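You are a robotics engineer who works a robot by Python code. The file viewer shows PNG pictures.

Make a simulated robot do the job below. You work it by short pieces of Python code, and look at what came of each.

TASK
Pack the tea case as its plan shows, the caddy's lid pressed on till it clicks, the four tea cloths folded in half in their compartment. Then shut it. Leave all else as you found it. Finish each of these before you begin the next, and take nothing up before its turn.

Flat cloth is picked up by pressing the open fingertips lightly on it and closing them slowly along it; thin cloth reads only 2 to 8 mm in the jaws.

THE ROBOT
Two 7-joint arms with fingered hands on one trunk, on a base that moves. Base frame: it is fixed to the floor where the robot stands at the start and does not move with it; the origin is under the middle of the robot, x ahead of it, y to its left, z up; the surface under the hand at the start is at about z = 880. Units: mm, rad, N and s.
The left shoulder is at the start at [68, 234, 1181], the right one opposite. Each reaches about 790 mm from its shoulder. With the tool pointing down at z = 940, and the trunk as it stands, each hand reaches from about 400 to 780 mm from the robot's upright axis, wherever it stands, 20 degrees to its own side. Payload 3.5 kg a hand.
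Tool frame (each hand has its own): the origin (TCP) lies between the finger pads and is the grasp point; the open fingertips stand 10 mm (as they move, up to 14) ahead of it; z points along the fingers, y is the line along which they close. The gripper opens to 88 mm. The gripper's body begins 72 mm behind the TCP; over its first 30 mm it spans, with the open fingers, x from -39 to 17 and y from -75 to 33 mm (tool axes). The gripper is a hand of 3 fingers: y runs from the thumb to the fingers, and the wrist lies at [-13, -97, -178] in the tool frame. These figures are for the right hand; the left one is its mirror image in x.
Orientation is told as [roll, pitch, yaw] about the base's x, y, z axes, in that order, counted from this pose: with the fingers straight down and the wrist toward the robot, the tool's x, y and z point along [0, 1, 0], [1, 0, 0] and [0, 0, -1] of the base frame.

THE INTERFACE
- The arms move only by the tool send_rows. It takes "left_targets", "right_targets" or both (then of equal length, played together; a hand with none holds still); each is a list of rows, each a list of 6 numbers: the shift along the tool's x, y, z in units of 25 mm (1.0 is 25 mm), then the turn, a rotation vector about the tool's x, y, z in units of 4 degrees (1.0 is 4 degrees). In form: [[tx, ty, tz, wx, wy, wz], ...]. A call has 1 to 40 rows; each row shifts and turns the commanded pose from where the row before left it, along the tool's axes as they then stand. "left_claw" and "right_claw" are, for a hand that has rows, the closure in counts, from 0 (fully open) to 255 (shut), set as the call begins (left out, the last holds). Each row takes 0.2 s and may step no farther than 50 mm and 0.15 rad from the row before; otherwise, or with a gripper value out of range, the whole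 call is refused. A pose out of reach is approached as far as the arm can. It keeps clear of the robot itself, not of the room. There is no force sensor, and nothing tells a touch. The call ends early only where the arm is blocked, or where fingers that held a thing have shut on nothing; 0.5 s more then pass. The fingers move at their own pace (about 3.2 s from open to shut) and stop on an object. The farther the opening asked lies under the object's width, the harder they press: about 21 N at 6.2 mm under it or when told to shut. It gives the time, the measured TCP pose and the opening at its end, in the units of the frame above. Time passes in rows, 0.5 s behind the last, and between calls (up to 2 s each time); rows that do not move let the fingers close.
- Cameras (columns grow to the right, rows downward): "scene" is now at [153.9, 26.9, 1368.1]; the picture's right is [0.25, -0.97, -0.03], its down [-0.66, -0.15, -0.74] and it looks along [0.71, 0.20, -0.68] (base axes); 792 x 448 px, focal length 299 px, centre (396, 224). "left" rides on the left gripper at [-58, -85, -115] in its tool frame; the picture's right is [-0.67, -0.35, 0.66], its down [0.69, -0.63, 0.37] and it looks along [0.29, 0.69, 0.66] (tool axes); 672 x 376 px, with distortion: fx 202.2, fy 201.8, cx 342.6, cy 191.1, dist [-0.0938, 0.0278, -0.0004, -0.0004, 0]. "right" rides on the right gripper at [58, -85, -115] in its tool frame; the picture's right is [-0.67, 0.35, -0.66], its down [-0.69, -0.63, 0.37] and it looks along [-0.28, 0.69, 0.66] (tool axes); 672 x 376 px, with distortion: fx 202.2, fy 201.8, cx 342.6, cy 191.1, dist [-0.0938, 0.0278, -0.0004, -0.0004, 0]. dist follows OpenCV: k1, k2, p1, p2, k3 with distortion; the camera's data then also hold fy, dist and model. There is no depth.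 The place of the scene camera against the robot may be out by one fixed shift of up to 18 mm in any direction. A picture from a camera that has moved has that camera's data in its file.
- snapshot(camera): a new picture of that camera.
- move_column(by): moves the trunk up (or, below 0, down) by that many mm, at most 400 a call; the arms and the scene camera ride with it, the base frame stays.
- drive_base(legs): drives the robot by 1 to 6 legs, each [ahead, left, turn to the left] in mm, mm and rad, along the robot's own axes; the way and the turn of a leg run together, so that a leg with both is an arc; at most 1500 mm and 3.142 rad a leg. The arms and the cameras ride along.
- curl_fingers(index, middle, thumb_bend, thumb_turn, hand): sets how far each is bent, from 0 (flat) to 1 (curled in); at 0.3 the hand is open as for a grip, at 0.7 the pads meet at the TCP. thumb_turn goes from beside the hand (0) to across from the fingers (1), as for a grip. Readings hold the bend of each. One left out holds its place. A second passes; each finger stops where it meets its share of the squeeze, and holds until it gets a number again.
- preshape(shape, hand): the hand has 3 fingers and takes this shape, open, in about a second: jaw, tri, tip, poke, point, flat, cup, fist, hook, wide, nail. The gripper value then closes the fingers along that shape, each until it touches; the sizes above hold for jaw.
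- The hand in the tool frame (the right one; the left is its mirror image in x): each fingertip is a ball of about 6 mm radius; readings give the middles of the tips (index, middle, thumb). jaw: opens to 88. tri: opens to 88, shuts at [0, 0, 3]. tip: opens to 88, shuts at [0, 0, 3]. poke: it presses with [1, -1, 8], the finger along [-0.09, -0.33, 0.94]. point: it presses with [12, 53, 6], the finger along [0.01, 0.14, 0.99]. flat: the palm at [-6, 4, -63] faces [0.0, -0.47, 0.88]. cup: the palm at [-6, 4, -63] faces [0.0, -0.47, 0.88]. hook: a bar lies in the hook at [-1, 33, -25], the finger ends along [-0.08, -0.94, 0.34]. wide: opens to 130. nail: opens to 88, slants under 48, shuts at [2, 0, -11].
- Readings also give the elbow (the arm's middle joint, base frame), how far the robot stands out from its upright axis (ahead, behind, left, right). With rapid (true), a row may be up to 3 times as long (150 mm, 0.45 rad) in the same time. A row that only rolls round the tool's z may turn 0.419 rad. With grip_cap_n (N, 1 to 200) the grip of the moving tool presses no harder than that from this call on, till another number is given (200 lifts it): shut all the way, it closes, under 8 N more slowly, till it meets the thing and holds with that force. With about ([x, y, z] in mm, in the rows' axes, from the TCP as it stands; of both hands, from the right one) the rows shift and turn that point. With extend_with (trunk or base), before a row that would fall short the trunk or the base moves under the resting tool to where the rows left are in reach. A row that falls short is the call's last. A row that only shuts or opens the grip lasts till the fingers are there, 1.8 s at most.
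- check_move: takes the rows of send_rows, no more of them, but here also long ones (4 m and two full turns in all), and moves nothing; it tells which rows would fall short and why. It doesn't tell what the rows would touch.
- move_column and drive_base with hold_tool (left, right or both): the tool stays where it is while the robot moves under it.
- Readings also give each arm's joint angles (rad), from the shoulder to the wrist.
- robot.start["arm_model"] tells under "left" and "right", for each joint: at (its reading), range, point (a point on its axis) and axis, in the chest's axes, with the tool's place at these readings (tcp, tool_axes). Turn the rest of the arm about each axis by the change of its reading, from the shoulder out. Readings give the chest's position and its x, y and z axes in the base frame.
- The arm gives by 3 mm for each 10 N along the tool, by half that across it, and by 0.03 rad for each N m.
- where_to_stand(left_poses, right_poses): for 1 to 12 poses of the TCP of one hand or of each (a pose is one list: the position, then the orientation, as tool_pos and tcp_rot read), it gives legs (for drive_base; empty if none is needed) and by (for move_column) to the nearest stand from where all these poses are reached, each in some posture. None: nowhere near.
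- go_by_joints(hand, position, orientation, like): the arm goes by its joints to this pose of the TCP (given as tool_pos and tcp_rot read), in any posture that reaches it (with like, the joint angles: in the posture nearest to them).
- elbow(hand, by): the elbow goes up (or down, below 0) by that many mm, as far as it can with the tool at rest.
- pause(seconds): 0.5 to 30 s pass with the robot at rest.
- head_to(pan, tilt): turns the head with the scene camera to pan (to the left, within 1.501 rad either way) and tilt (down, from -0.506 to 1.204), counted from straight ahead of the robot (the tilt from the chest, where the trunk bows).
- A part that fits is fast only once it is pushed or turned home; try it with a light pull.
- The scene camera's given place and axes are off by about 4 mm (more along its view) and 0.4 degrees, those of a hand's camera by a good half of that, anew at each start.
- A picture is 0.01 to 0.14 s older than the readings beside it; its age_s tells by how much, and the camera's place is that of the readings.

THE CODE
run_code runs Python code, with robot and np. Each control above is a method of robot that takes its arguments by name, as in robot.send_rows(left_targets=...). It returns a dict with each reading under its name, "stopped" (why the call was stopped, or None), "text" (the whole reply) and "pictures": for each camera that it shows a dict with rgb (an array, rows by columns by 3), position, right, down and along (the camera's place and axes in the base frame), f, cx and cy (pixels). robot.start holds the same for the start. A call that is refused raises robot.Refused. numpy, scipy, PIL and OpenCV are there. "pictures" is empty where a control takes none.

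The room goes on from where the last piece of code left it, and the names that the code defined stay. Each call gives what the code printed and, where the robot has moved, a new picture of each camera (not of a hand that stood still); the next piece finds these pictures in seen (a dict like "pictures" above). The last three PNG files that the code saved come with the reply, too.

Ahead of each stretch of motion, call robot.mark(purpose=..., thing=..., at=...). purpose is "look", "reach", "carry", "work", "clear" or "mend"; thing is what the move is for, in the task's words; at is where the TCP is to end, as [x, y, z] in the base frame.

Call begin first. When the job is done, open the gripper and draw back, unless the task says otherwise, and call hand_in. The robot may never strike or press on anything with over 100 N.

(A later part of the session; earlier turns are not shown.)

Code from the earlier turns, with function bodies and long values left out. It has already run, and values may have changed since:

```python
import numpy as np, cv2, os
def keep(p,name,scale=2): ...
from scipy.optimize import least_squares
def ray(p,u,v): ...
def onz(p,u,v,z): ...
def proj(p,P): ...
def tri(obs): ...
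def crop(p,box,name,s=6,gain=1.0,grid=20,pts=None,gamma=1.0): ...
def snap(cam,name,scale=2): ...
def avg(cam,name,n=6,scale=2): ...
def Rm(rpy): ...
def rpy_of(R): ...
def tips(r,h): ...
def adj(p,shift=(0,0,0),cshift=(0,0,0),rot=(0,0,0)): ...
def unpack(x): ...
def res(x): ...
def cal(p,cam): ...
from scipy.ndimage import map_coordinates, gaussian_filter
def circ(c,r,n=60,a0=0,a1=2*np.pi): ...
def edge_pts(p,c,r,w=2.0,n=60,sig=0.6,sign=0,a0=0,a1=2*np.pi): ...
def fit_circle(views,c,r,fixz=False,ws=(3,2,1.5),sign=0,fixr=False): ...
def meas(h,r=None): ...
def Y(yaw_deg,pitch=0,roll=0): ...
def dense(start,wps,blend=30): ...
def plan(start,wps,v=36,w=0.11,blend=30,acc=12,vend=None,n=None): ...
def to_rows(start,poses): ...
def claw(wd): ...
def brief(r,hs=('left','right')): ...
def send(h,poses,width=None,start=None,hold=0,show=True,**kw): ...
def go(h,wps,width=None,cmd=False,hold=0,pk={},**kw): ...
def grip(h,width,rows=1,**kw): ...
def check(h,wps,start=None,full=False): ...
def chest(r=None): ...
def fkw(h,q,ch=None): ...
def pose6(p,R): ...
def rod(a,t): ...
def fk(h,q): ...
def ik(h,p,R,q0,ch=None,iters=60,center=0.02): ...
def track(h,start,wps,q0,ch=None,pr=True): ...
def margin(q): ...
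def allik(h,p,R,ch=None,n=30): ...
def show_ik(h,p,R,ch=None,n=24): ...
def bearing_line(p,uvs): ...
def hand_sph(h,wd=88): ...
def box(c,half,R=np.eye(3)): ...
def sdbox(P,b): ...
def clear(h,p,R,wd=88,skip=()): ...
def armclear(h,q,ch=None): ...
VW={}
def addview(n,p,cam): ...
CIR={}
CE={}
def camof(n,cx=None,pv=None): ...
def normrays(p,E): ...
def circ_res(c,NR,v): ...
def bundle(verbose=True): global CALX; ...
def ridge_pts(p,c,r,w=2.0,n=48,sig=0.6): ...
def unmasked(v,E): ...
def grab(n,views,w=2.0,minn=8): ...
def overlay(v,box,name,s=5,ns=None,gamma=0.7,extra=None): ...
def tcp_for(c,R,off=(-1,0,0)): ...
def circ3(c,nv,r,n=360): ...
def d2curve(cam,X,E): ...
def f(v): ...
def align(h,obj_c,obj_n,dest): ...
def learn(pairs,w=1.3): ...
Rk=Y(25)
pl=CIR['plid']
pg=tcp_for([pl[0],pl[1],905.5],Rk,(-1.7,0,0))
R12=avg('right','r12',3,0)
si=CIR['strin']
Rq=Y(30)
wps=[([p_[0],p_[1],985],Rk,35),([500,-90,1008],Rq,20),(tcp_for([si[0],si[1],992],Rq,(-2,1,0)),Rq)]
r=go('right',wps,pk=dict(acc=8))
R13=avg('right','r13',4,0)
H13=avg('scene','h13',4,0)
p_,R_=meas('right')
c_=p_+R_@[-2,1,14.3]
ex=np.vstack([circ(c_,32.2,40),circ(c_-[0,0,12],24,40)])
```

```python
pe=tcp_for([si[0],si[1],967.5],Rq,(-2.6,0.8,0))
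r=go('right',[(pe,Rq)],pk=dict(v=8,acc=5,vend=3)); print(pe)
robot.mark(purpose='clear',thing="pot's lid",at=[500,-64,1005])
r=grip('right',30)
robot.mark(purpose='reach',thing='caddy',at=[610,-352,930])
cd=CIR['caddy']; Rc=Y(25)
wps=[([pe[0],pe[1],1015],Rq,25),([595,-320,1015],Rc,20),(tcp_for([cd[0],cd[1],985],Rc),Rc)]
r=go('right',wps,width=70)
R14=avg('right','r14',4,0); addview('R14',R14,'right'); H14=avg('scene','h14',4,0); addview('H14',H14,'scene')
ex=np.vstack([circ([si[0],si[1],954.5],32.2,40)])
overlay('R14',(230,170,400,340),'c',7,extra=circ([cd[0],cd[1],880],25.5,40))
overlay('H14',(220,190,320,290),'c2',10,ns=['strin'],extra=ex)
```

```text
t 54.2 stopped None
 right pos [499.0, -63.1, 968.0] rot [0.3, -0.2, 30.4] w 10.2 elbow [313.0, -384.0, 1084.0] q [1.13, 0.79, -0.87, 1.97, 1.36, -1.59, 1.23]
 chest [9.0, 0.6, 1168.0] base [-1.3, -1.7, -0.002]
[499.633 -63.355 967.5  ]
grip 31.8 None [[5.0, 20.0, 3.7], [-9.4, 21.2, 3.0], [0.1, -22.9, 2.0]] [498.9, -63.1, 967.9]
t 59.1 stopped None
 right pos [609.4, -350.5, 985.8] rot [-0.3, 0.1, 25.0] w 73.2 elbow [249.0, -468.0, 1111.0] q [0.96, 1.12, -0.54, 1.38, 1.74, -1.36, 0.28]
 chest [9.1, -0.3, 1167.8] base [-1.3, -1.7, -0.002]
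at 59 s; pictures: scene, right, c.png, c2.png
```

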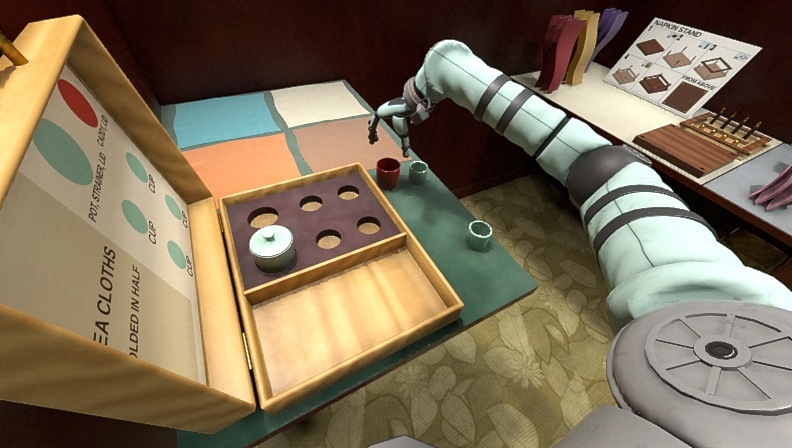

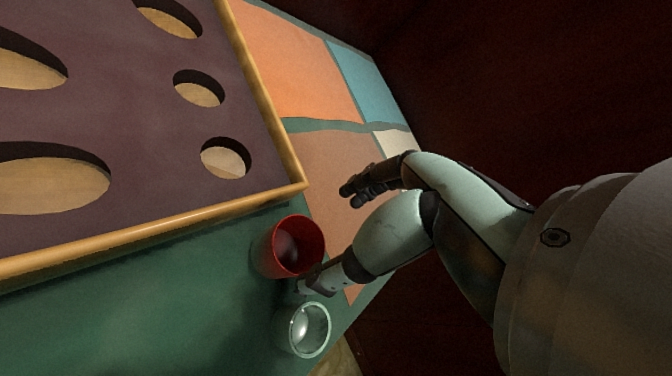

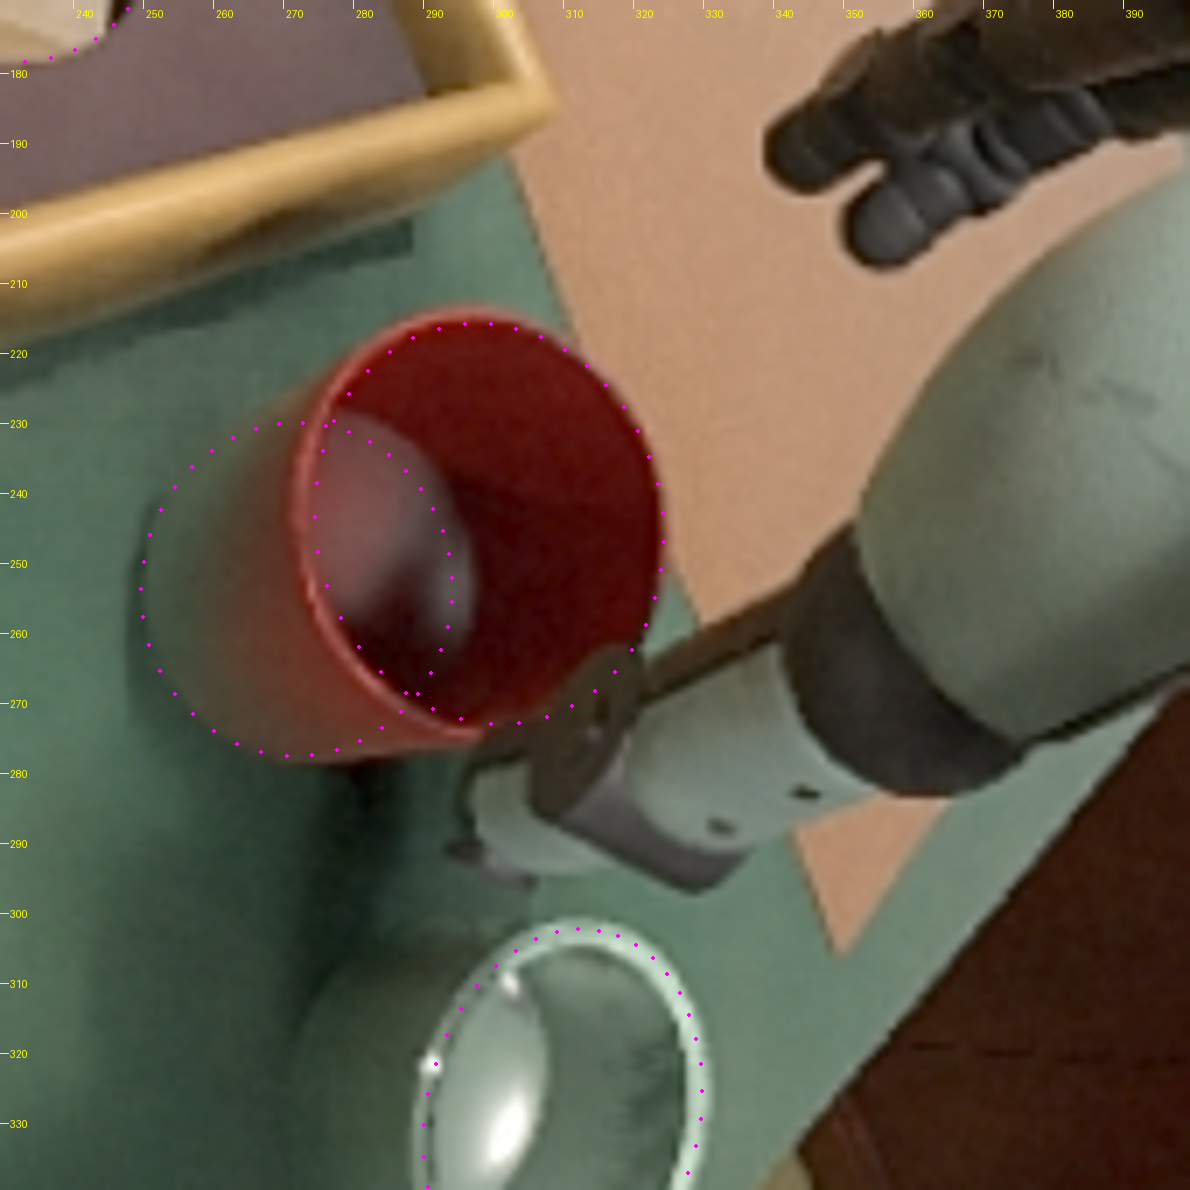

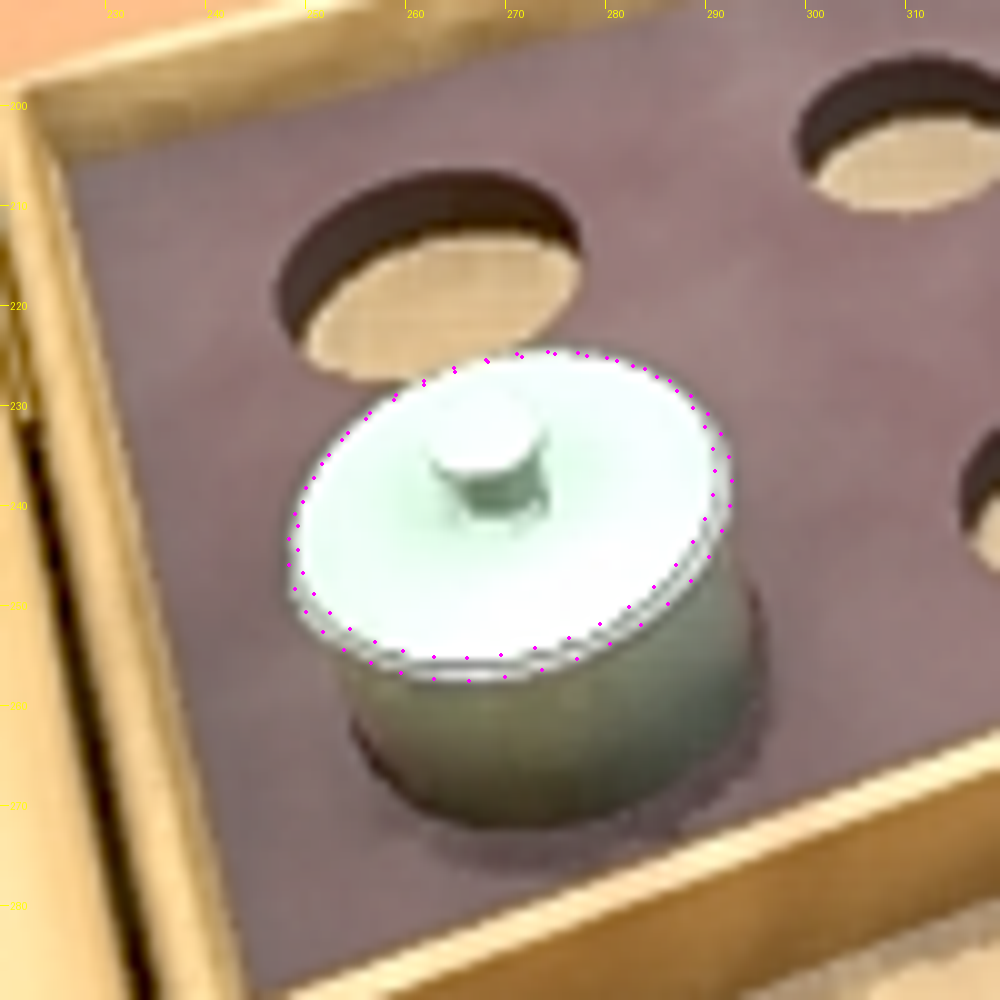

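```python
learn({'cup2':['R14'],'h_c1':['R14'],'h_c2':['R14'],'h_c3':['R14'],'h_c4':['R14'],'h_cad':['R14']})
for k in [k for k in CE if k[1]=='caddy']: CE.pop(k)
CE[('R14','caddy')]=np.array([(271.3,241),(273.3,230),(281,218.5),(296.5,213.2),(310,217.5),(321,231),(324.3,246),(322,259),(275,261.5),(285,272),(296,275.5)])
CE[('R2','caddy')]=np.array([(422.3,283),(423.5,276),(427.5,272.8),(432.5,277),(436,286),(437.3,294),(435.5,301),(432,302.5),(427,298),(423.7,291)])
CE[('H4','caddy')]=np.array([(376.5,164),(380,159),(388,156.8),(396,159.3),(399.7,164.5),(396,169.7),(388,171.5),(380,169.3)])
bundle(False); print(CIR['caddy'])
cd=CIR['caddy']
pg=tcp_for([cd[0],cd[1],929],Rc,(-1.7,0,0))
r=go('right',[(pg,Rc)],width=68,pk=dict(v=22,vend=4)); print(pg)
r=grip('right',0,grip_cap_n=10)
R15=avg('right','r15',3,0); addview('R15',R15,'right')
overlay('R15',(260,170,400,310),'c',8,ns=['caddy'],extra=circ([cd[0],cd[1],880],26.5,40))
```

```text
{'cup2': [588.7, -422.1, 923.0, 20.7], 'h_c1': [601.9, -163.8, 908.7, 23.2], 'h_c2': [597.3, -245.6, 908.8, 23.2], 'h_c3': [497.3, -158.2, 908.4, 23.3], 'h_c4': [492.8, -240.0, 908.5, 23.3], 'h_cad': [607.1, -69.1, 908.5, 28.1]}
[ 608.723 -351.163  938.757   27.157]
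t 60.8 stopped None
 right pos [607.9, -349.4, 928.8] rot [0.1, -0.3, 25.0] w 68.5 elbow [242.0, -464.0, 1082.0] q [0.87, 1.06, -0.54, 1.36, 1.65, -1.24, 0.2]
 chest [9.1, -0.3, 1167.8] base [-1.3, -1.7, -0.002]
[ 608.005 -349.622  929.   ]
grip 45.6 None [[4.9, 27.6, 2.9], [-8.7, 29.5, 2.9], [-0.7, -30.0, 2.1]] [608.2, -349.3, 928.8]
at 62 s; pictures: scene, right, c.png
```

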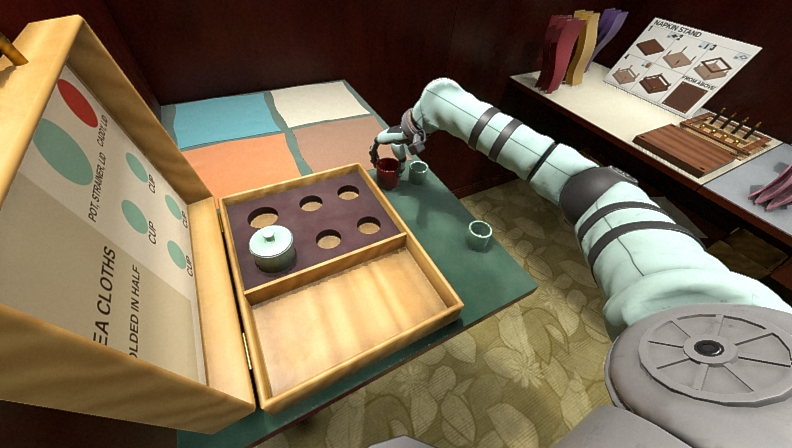

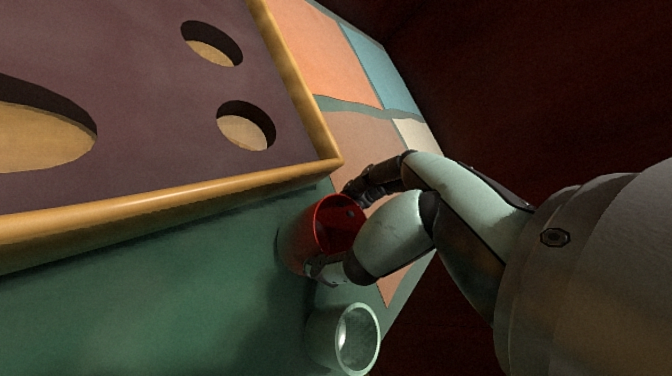

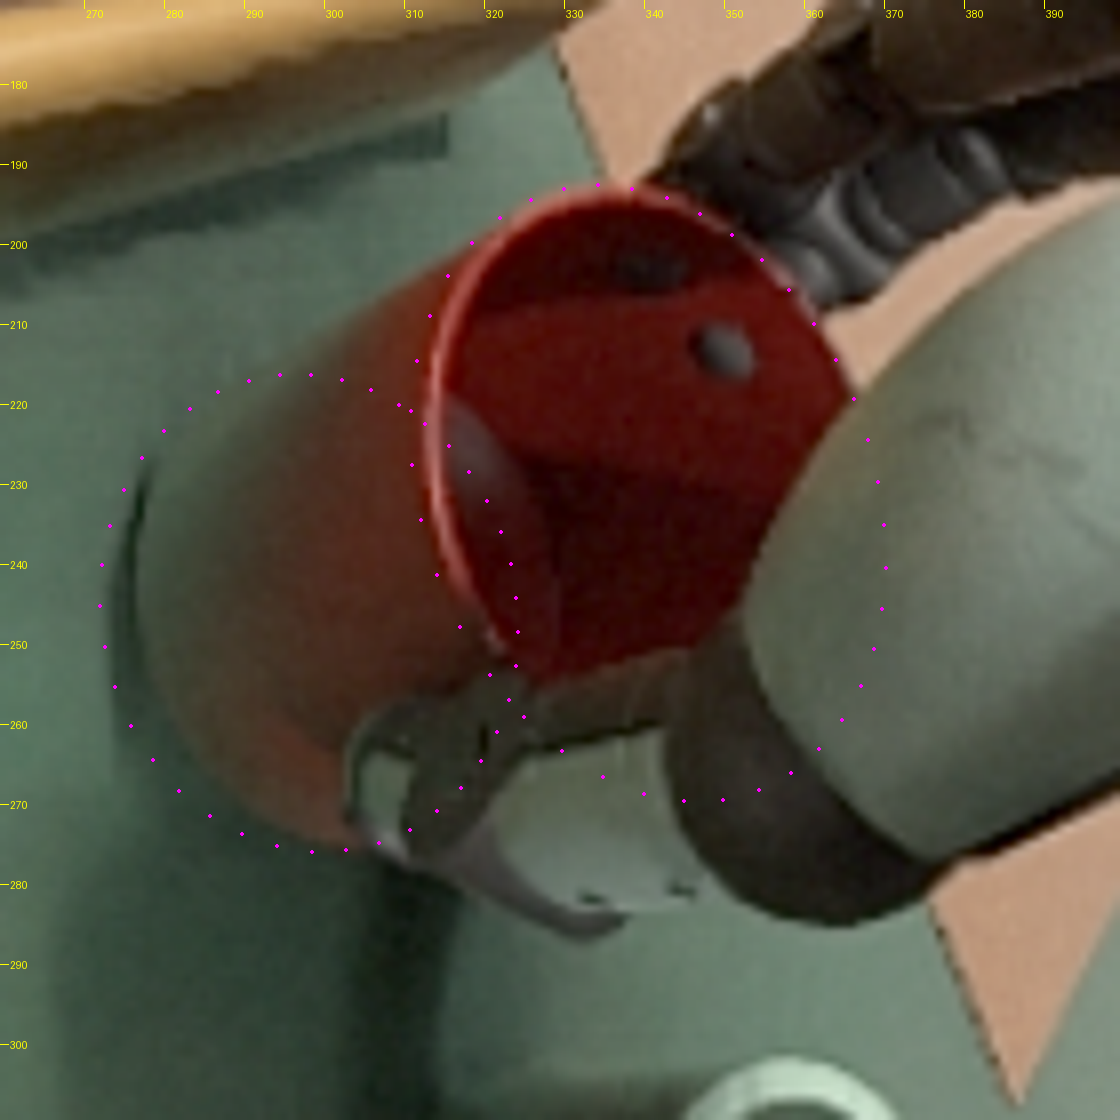

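```python
robot.mark(purpose='carry',thing='caddy',at=[606,-68,936])
hc=CIR['h_cad']; p_,R_=meas('right'); Rq=Y(38)
wps=[([p_[0],p_[1],1005],Rc,35),([606,-85,1005],Rq,20),(tcp_for([hc[0],hc[1],972],Rq,(-3,0,0)),Rq)]
r=go('right',wps,pk=dict(acc=9))
R16=avg('right','r16',4,0); addview('R16',R16,'right'); H16=avg('scene','h16',4,0); addview('H16',H16,'scene')
p_,R_=meas('right'); c_=p_+R_@[-3,0,-10]
ex=np.vstack([circ(c_,27.1,40),circ(c_-[0,0,58],26.5,40)])
print(r['right_fingertips'])
overlay('R16',(255,175,385,295),'c',10,ns=['h_cad'],extra=ex,gamma=0.6)
overlay('H16',(220,150,310,240),'c2',13,ns=['h_cad'],extra=ex)
```

```text
t 66.2 stopped None
 right pos [605.2, -67.3, 971.5] rot [0.4, 0.1, 38.0] w 44.8 elbow [337.0, -339.0, 1090.0] q [1.23, 0.64, -0.8, 1.44, 1.47, -1.41, 0.64]
 chest [9.6, 0.7, 1167.4] base [-1.3, -1.7, -0.002]
[[4.9, 27.6, 2.9], [-8.7, 29.5, 2.9], [0.1, -29.9, 1.7]]
at 66 s; pictures: scene, right, c.png, c2.png
```

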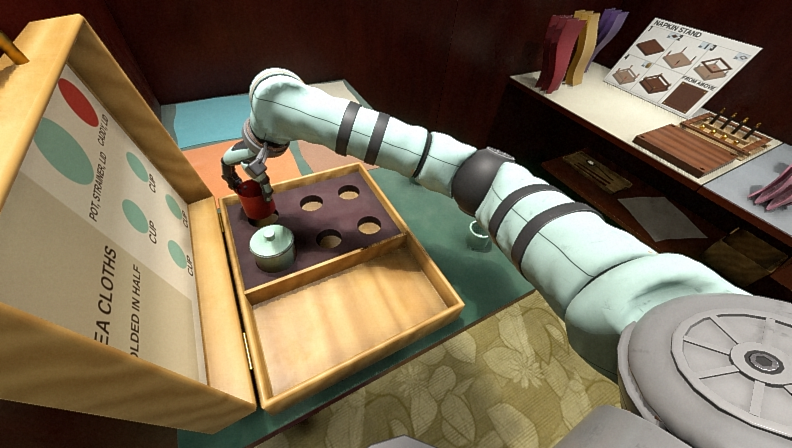

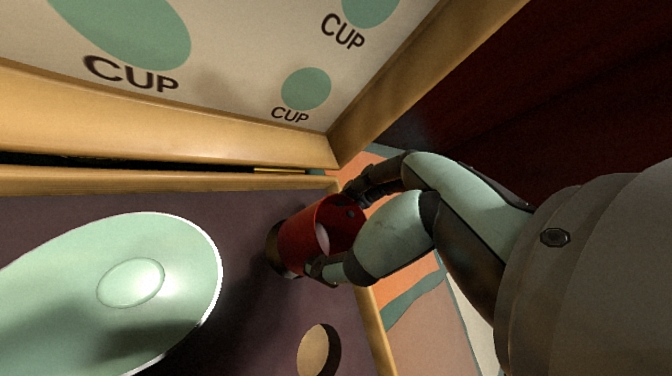

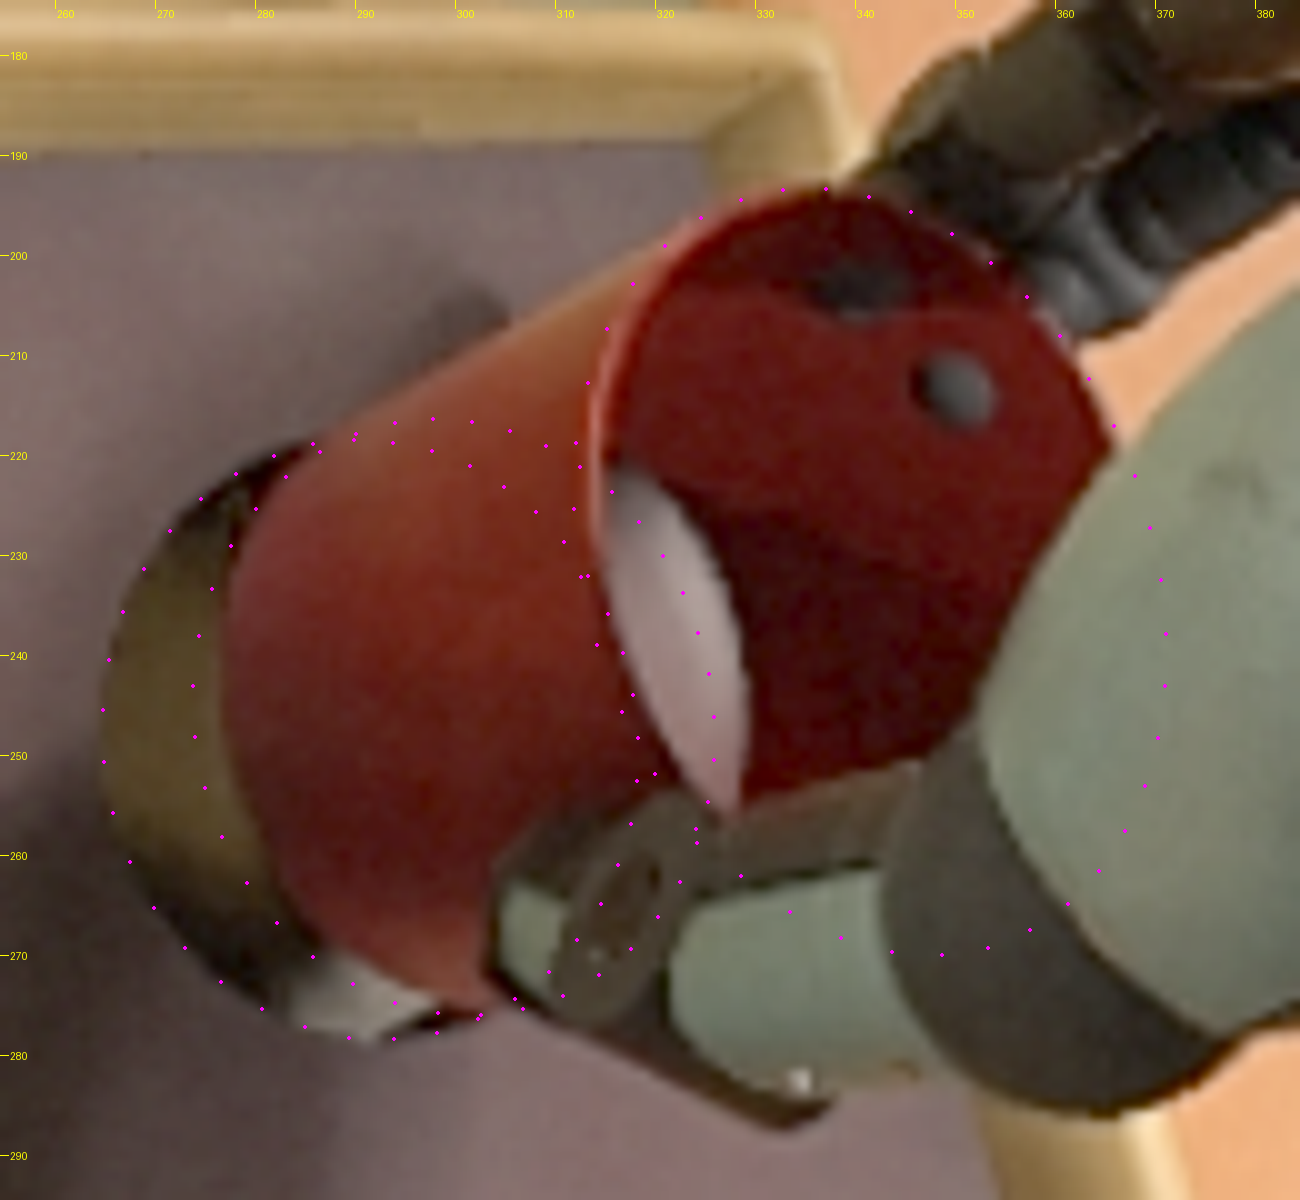

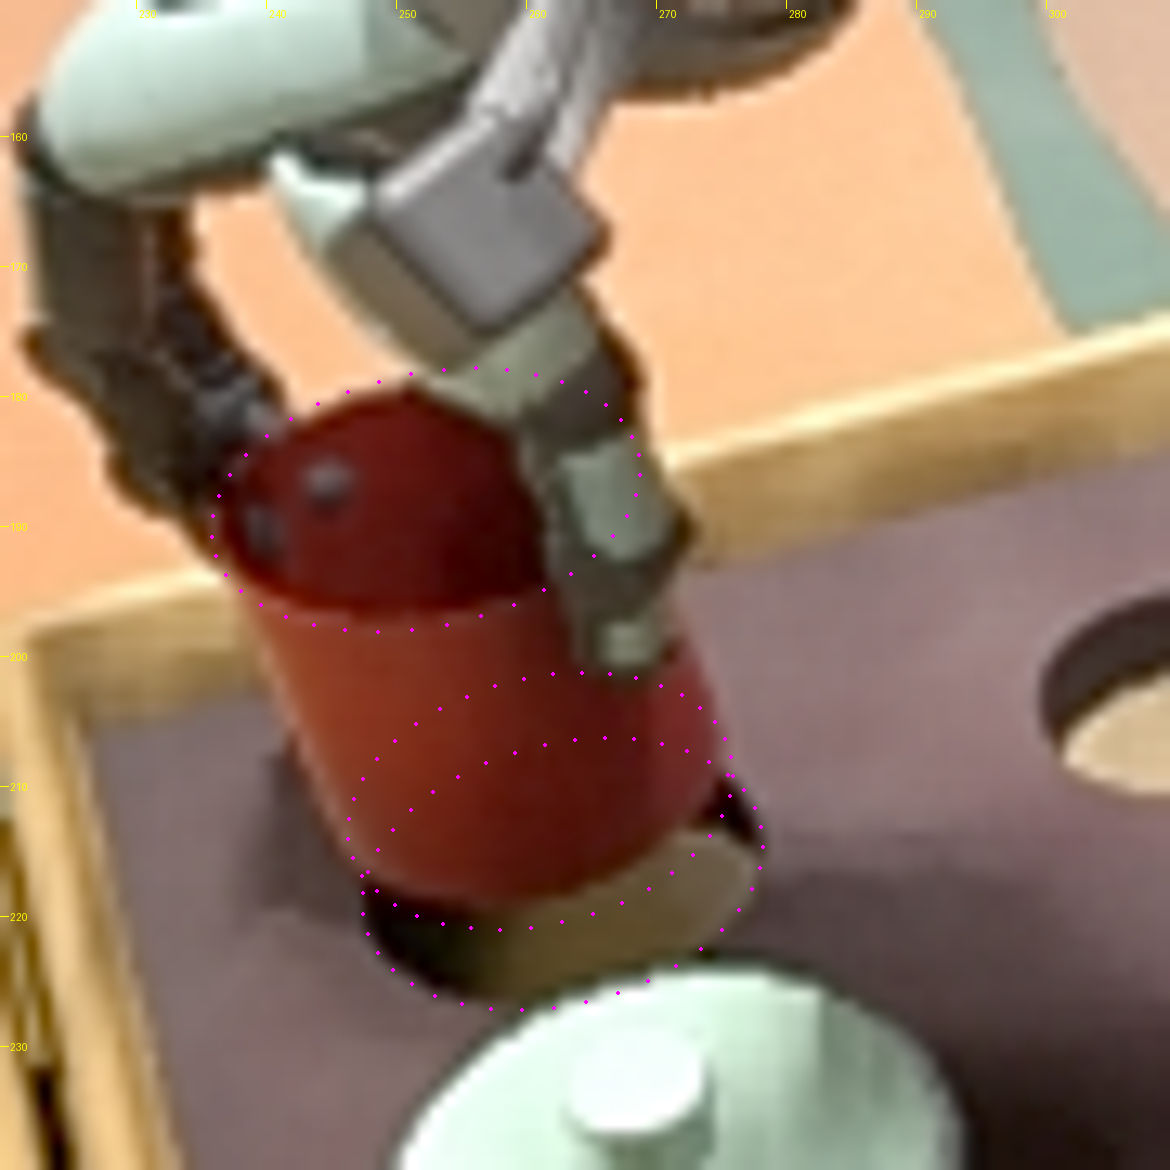

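```python
def heldfit(rimE,botE,c0,r_rim,dep,r_bot,sr=0.3,sd=2,sb=0.5):
    def f(v):
        nv=np.array([v[3],v[4],1]); nv/=np.linalg.norm(nv); o=[]
        for k in rimE: o+=list(d2curve(camof(k),circ3(v[:3],nv,v[5]),rimE[k]))
        for k in botE: o+=list(d2curve(camof(k),circ3(v[:3]-nv*v[6],nv,v[7]),botE[k]))
        return np.r_[np.array(o)/0.4,(v[5]-r_rim)/sr,(v[6]-dep)/sd,(v[7]-r_bot)/sb]
    s=least_squares(f,[*c0,0,0,r_rim,dep,r_bot],diff_step=None,x_scale=[1,1,1,.02,.02,1,1,1],loss='soft_l1'); v=s.x
    nv=np.array([v[3],v[4],1]); nv/=np.linalg.norm(nv); p_,R_=meas('right')
    print(v.round(2),'rms',np.std(s.fun).round(2),'tilt',np.degrees(v[3:5]).round(1),'bottom',(v[:3]-nv*v[6]).round(1),'tool',(R_.T@(v[:3]-p_)).round(1))
    return v,nv
for vv in('R16','H16'):
    for n in('h_c1','h_cad'): grab(n,[vv],1.0)
E=CE[('R16','h_cad')]; CE[('R16','h_cad')]=E[E[:,0]<275]; E=CE[('H16','h_cad')]; CE[('H16','h_cad')]=E[(E[:,1]>221)&((E[:,0]<255)|(E[:,0]>274))]
CE.pop(('H16','h_c1'),None)
bundle(False); print(CIR['h_cad'])
s=least_squares(lambda u:np.r_[d2curve(camof('R14'),circ3(np.array([cd[0],cd[1],u[0]]),np.array([0,0,1.]),u[1]),[(249.6,253.8),(253.8,238),(252.4,265.2),(262.4,275.9),(272.4,278.8)]),d2curve(camof('R2'),circ3(np.array([cd[0],cd[1],u[0]]),np.array([0,0,1.]),u[1]),[(398.5,288),(400,279.5),(402,298),(405,302)])],[882,26]); print(s.x,s.fun)
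v,nv=heldfit({'R16':[(313.3,218.5),(315,208),(320.5,199),(328.5,194.3),(336.5,192.9),(360.5,208),(366,218.5),(314.5,230.5),(319.5,246.5)],'H16':[(250.3,179),(242.6,181.4),(236,189.5),(241,195.7),(249.5,197.2),(258,196)]},
 {'R16':[(285.5,219),(279.5,226.5),(276.7,240.5),(278.5,255.5),(283.5,266),(292.5,272.5),(301.5,275.5)],'H16':[(248,215.8),(255.7,218.7),(263.3,218),(271.8,213.3),(275.3,208.3)]},c_,27.1,cd[2]-s.x[0],s.x[1])
```

```text
[606.937 -68.988 908.57   28.127]
[886.015  26.583] [ 0.312 -0.205  0.3    0.003 -0.305 -0.462  0.02   0.147 -0.108]
[607.57 -69.44 981.17   0.04   0.    26.98  51.53  26.64] rms 0.85 tilt [2.1 0.1] bottom [605.7 -69.5 929.7] tool [-3.1  0.5 -9.7]
at 66 s; pictures: none, as the robot has not moved
```

```python
def lower_in(v,nv,hole,rim_z,k=0.8,zstart=917,vv=8):
    n2=np.array([nv[0]*k,nv[1]*k,1]); n2/=np.linalg.norm(n2); bot=v[:3]-nv*v[6]
    pa,Ra=align('right',bot,n2,[hole[0],hole[1],min(zstart+4,bot[2]-2)]); pe=pa.copy(); pe[2]+= (rim_z-v[6])-min(zstart+4,bot[2]-2)
    r=go('right',[(pa,Ra,3),(pe,Ra)],pk=dict(v=vv,acc=5,vend=3)); print('target',pe.round(1),r['right_fingertips']); return pe,Ra
pe,Ra=lower_in(v,nv,CIR['h_cad'],946)
R17=avg('right','r17',3,0); addview('R17',R17,'right')
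hc=CIR['h_cad']
overlay('R17',(255,175,385,295),'c',8,ns=['h_cad'],extra=circ([hc[0],hc[1],946],27.1,40),gamma=0.6)
```

```text
t 67.7 stopped None
 right pos [605.6, -66.7, 936.9] rot [-1.0, -1.2, 38.0] w 44.8 elbow [330.0, -339.0, 1069.0] q [1.16, 0.62, -0.81, 1.45, 1.35, -1.33, 0.61]
 chest [9.5, 0.7, 1167.5] base [-1.3, -1.7, -0.002]
target [605.2 -66.8 936.3] [[4.9, 27.6, 2.9], [-8.7, 29.5, 2.9], [0.1, -29.9, 1.7]]
at 68 s; pictures: scene, right, c.png
```

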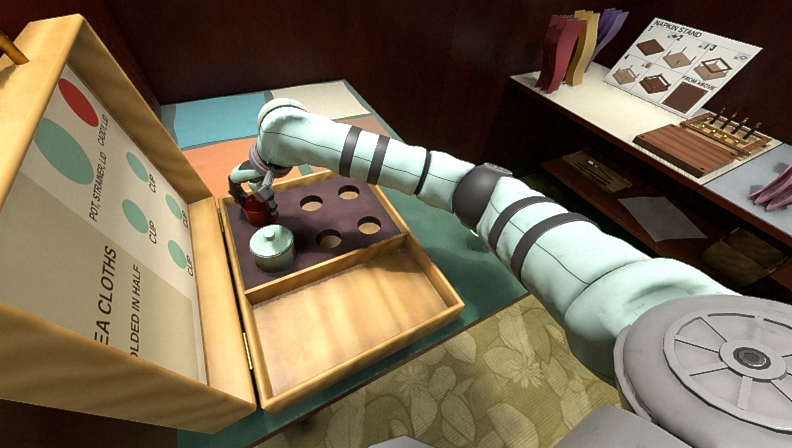

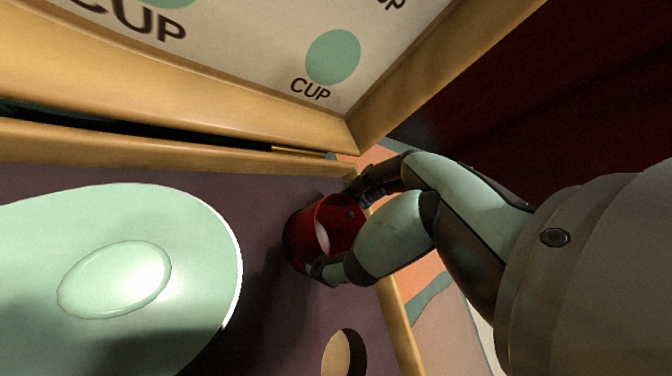

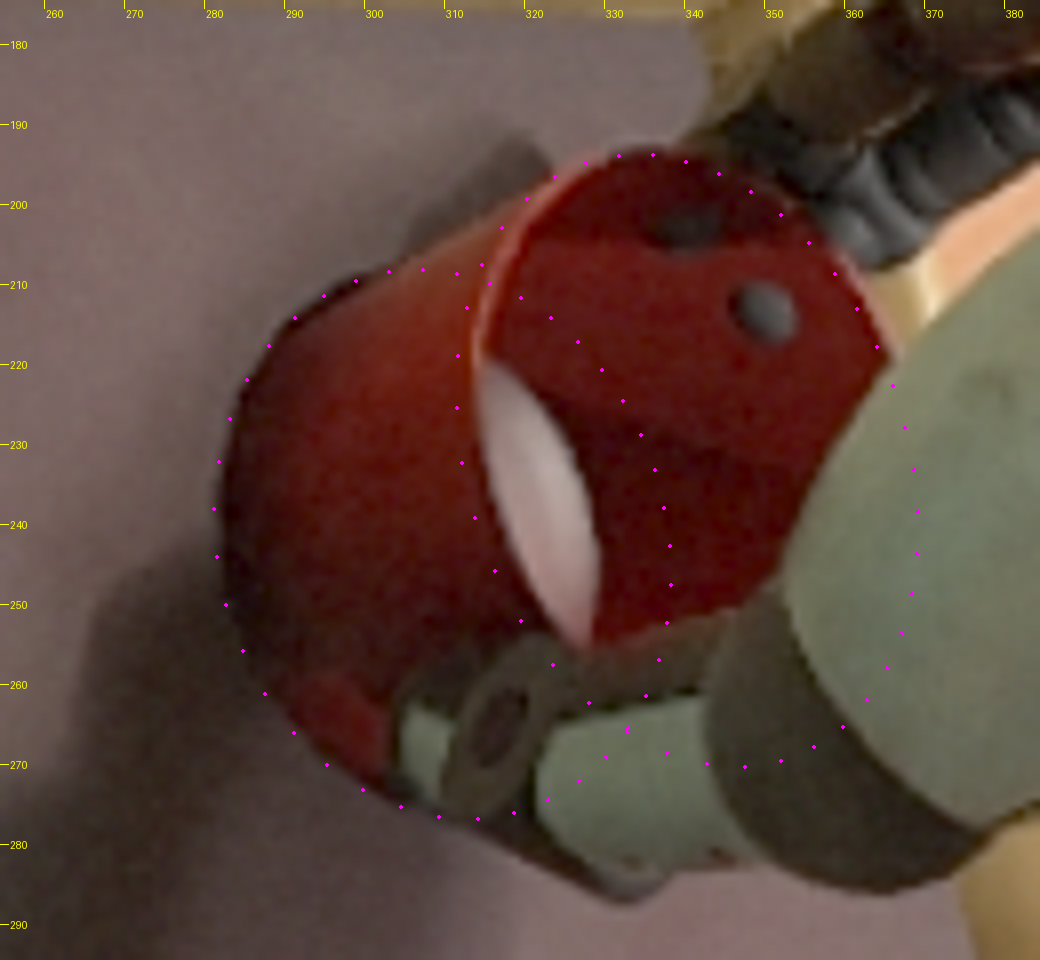

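```python
robot.mark(purpose='clear',thing='caddy',at=[605,-67,985])
r=grip('right',64)
robot.mark(purpose='reach',thing='cup',at=[588,-421,915])
cu=CIR['cup2']; Rc=Y(25)
wps=[([pe[0],pe[1],990],Ra,25),([590,-390,990],Rc,20),(tcp_for([cu[0],cu[1],960],Rc),Rc)]
r=go('right',wps,width=60)
R18=avg('right','r18',4,0); addview('R18',R18,'right'); H18=avg('scene','h18',4,0); addview('H18',H18,'scene')
learn({'cup2':['R18'],'h_c1':['R18'],'h_c2':['R18']})
CIR['cadin']=np.r_[hc[:2],946,27.1]
overlay('R18',(230,170,400,340),'c',6,ns=['cup2'],extra=circ([cu[0],cu[1],882],17,40))
overlay('H18',(220,170,320,270),'c2',10,ns=['cadin','h_cad'])
```

```text
grip 63.1 None [[5.8, 38.4, 3.2], [-9.1, 38.0, 4.4], [-0.1, -39.1, 1.8]] [605.5, -66.5, 936.5]
t 72.7 stopped None
 right pos [588.5, -421.5, 958.8] rot [0.3, 0.0, 25.2] w 60.5 elbow [219.0, -487.0, 1102.0] q [0.82, 1.18, -0.44, 1.3, 1.83, -1.31, 0.04]
 chest [8.8, -0.5, 1168.2] base [-1.3, -1.7, -0.002]
{'cup2': [588.7, -422.0, 923.0, 20.8], 'h_c1': [601.8, -163.8, 908.7, 23.2], 'h_c2': [597.3, -245.5, 908.8, 23.2]}
at 73 s; pictures: scene, right, c.png, c2.png
```

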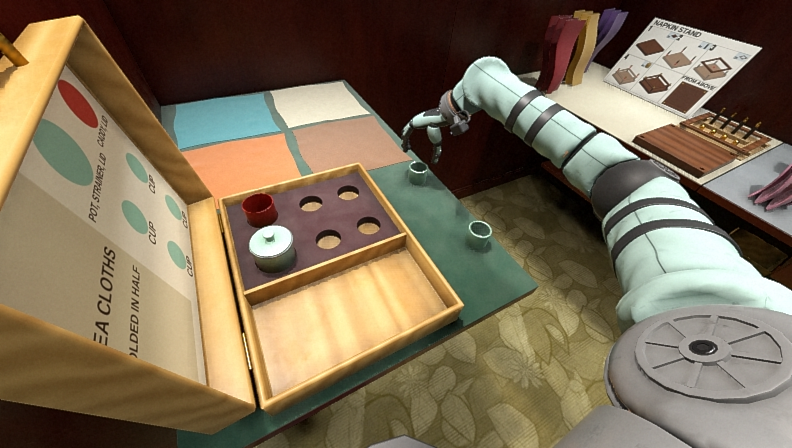

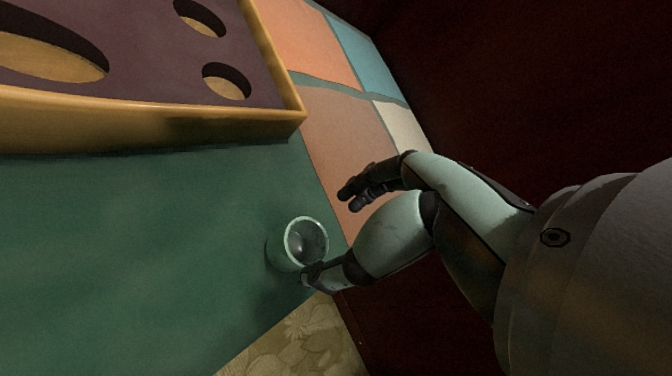

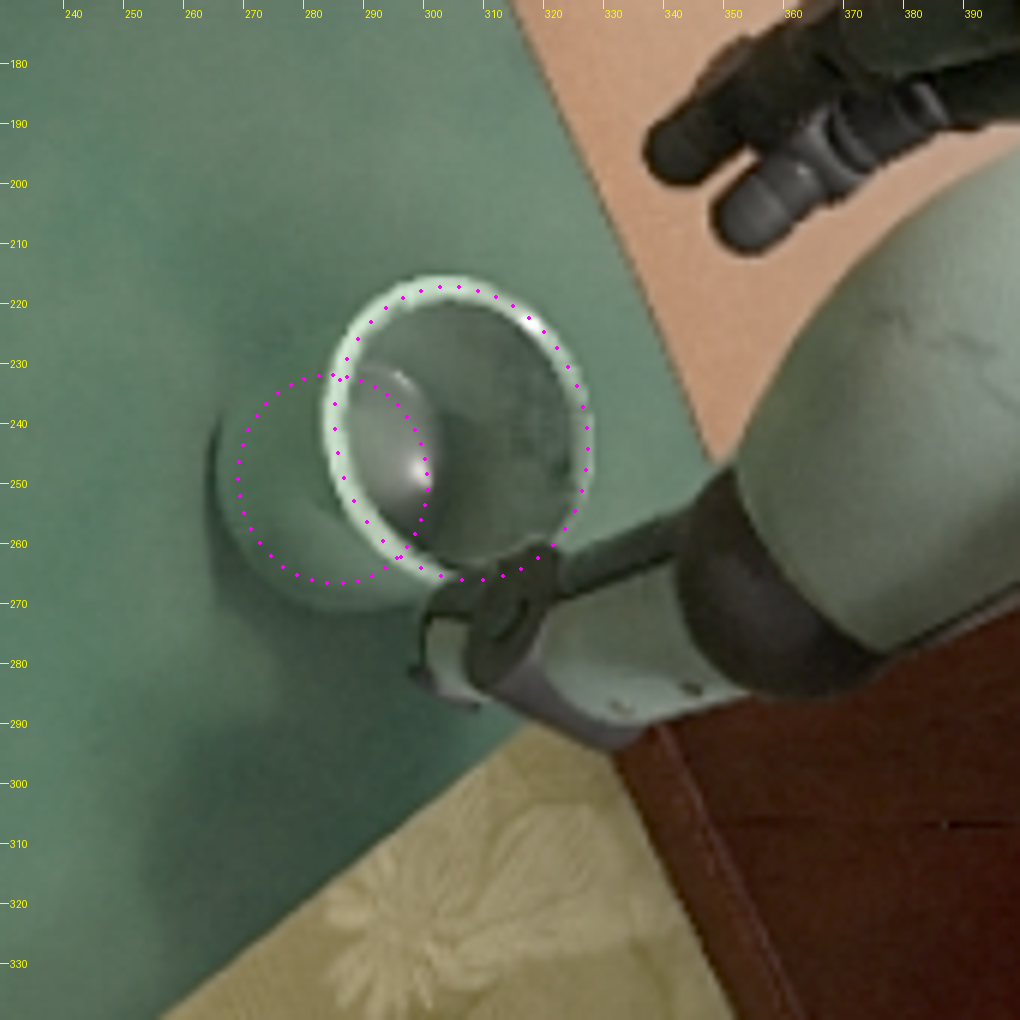

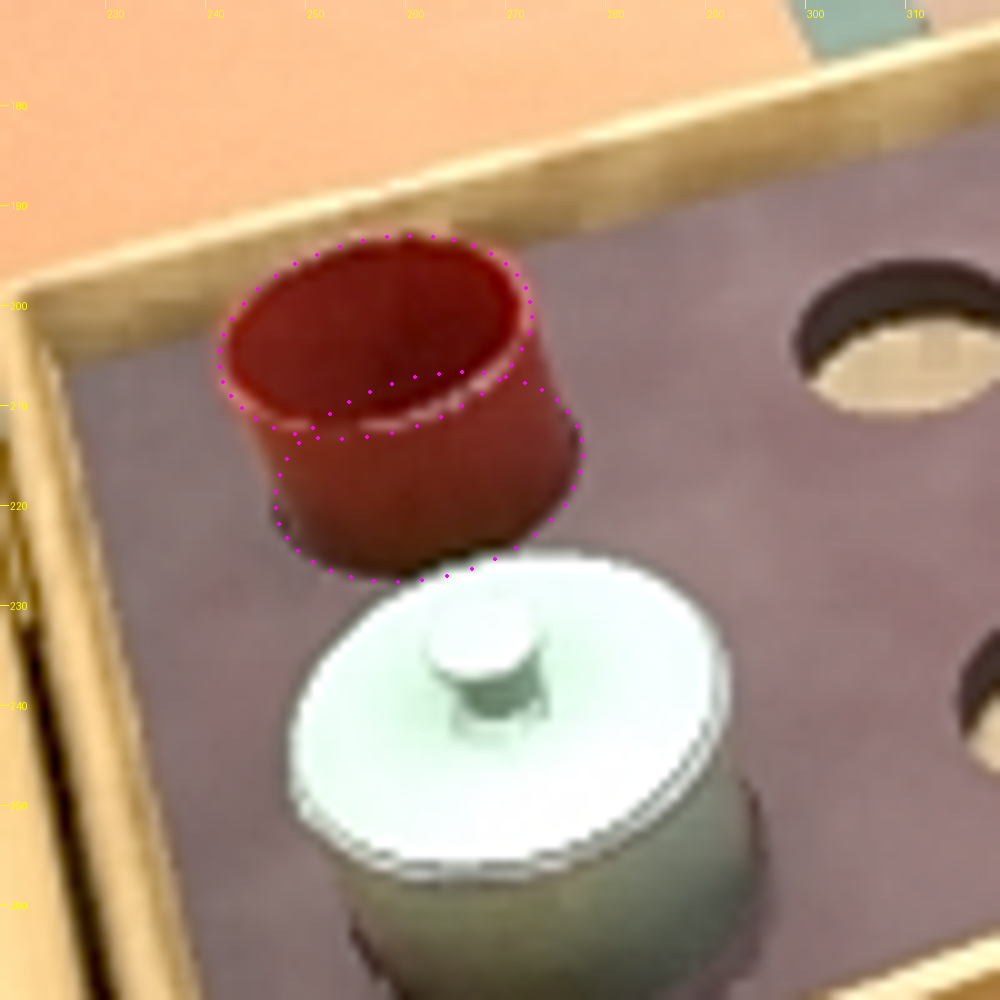

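```python
cu=CIR['cup2']; UP=np.array([0,0,1.])
s=least_squares(lambda u:np.r_[d2curve(camof('R18'),circ3(np.array([cu[0],cu[1],u[0]]),UP,u[1]),[(265.5,248),(267.5,238),(271,263),(286,271.5),(296,270.8)]),d2curve(camof('R3'),circ3(np.array([*CIR['cup1'][:2],u[0]]),UP,u[1]),[(345.5,312),(348,297),(354,289.5),(350,327),(360,336)])],[884,21]); print(s.x,s.fun)
CUPB=(923-s.x[0],s.x[1])
def pick_cup(cu,Rc,hole,Rq):
    pg=tcp_for([cu[0],cu[1],914.5],Rc,(-1.7,0,0))
    r=go('right',[(pg,Rc)],width=58,pk=dict(v=22,vend=4),show=False)
    r=grip('right',0,grip_cap_n=9)
    robot.mark(purpose='carry',thing='cup',at=[float(hole[0]),float(hole[1]),921])
    p_,R_=meas('right'); pt=tcp_for([hole[0],hole[1],955],Rq,(-2.5,0,0))
    d=pt-p_; d[2]=0; d/=np.linalg.norm(d)
    return go('right',[([p_[0],p_[1],985],Rc,25),(np.r_[(pt-d*8)[:2],985],Rq,15),(pt,Rq)],pk=dict(acc=9))
def autofit(views,c0,r_rim,dep,r_bot,w0=3.5):
    v=np.r_[c0,0,0,r_rim,dep,r_bot]; nv=UP.copy()
    for w in(w0,2.0,1.3):
        rimE={};botE={}
        for k in views:
            c=camof(k); img=gaussian_filter(c['rgb'].astype(float),(0.6,0.6,0)); gray=img.mean(2)
            for typ in('rim','bot'):
                cc=v[:3] if typ=='rim' else v[:3]-nv*v[6]; rr=v[5] if typ=='rim' else v[7]
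                X=circ3(cc,nv,rr,48); q=proj(c,X); tg=np.roll(q,-1,0)-np.roll(q,1,0); nr=np.c_[tg[:,1],-tg[:,0]]; nr/=np.linalg.norm(nr,axis=1)[:,None]
                vd=c['position']-cc; vd[2]=0; vd/=np.linalg.norm(vd); E=[]
                for a,b,x_ in zip(q,nr,X):
                    if typ=='bot' and (x_-cc)@vd/rr<0.35: continue
                    ss=np.arange(-w-2,w+2.01,0.1); pts=a+ss[:,None]*b
                    if typ=='rim':
                        g=map_coordinates(gray,[pts[:,1],pts[:,0]],order=3,prefilter=False); m=g[20:-20]-np.maximum(g[:-40],g[40:]); th=8
                    else:
                        g=np.stack([map_coordinates(img[...,j],[pts[:,1],pts[:,0]],order=3,prefilter=False) for j in range(3)],1); m=np.linalg.norm(np.gradient(g,0.1,axis=0),axis=1)[20:-20]; th=5
                    i=np.argmax(m)
                    if 0<i<len(m)-1 and m[i]>th: E.append(pts[i+20])
                E=np.array(E).reshape(-1,2)
                if VW[k][1]=='right' and len(E): E=E[HM2[E[:,1].round().astype(int),E[:,0].round().astype(int)]==0]
                if len(E)>2: (rimE if typ=='rim' else botE)[k]=E
        import io,contextlib
        with contextlib.redirect_stdout(io.StringIO() if w>1.4 else __import__('sys').stdout):
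            v,nv=heldfit(rimE,botE,v[:3],r_rim,dep,r_bot,0.2,1.0,0.3)
    return v,nv,rimE,botE
HM2=np.zeros((376,672),np.uint8)
cv2.fillPoly(HM2,[np.array([(302,268),(305,253),(318,247),(345,246),(355,228),(368,208),(356,212),(338,198),(345,178),(400,148),(672,155),(672,376),(375,300),(330,292)],np.int32)],1)
def held_look(tag,off,dims,hole,rbox=(265,180,385,295),s=9):
    a=avg('right','r'+tag,4,0); addview('R'+tag,a,'right'); b=avg('scene','h'+tag,4,0); addview('H'+tag,b,'scene')
    p_,R_=meas('right'); c_=p_+R_@np.array(off)
    v,nv,rimE,botE=autofit(['R'+tag,'H'+tag],c_,*dims)
    ex=np.vstack([circ3(v[:3],nv,v[5],40),circ3(v[:3]-nv*v[6],nv,v[7],40)])
    overlay('R'+tag,rbox,'c',s,ns=[hole],extra=ex,gamma=0.6)
    u=proj(camof('H'+tag),v[:3])[0].astype(int)
    overlay('H'+tag,(u[0]-35,u[1]-25,u[0]+35,u[1]+45),'c2',14,ns=[hole],extra=ex)
    print('hole',CIR[hole].round(1),{k:len(e) for k,e in rimE.items()},{k:len(e) for k,e in botE.items()})
    return v,nv
r=pick_cup(cu,Rc,CIR['h_c1'],Y(32))
v,nv=held_look('19',(-2.5,0,-8.5),(20.7,*CUPB),'h_c1')
```

```text
[886.858  21.926] [-0.621 -0.806  0.091  0.203 -1.024 -0.007 -0.675 -0.406  1.354  1.558]
grip 34.7 None [[4.6, 21.9, 3.0], [-9.4, 23.3, 2.6], [-0.5, -27.5, 3.1]] [588.1, -419.9, 915.0]
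t 79.3 stopped None
 right pos [599.8, -162.2, 954.9] rot [0.1, 0.3, 32.3] w 34.9 elbow [302.0, -401.0, 1083.0] q [1.08, 0.84, -0.73, 1.55, 1.48, -1.38, 0.61]
 chest [9.2, 0.3, 1168.2] base [-1.3, -1.7, -0.002]
[ 600.41 -164.97  962.47   -0.01    0.04   20.54   35.56   22.13] rms 1.16 tilt [-0.5  2.1] bottom [ 600.7 -166.3  926.9] tool [-2.7 -1.  -7.6]
hole [ 601.8 -163.8  908.7   23.2] {'R19': 22, 'H19': 30} {'R19': 11, 'H19': 19}
at 79 s; pictures: scene, right, c.png, c2.png
```

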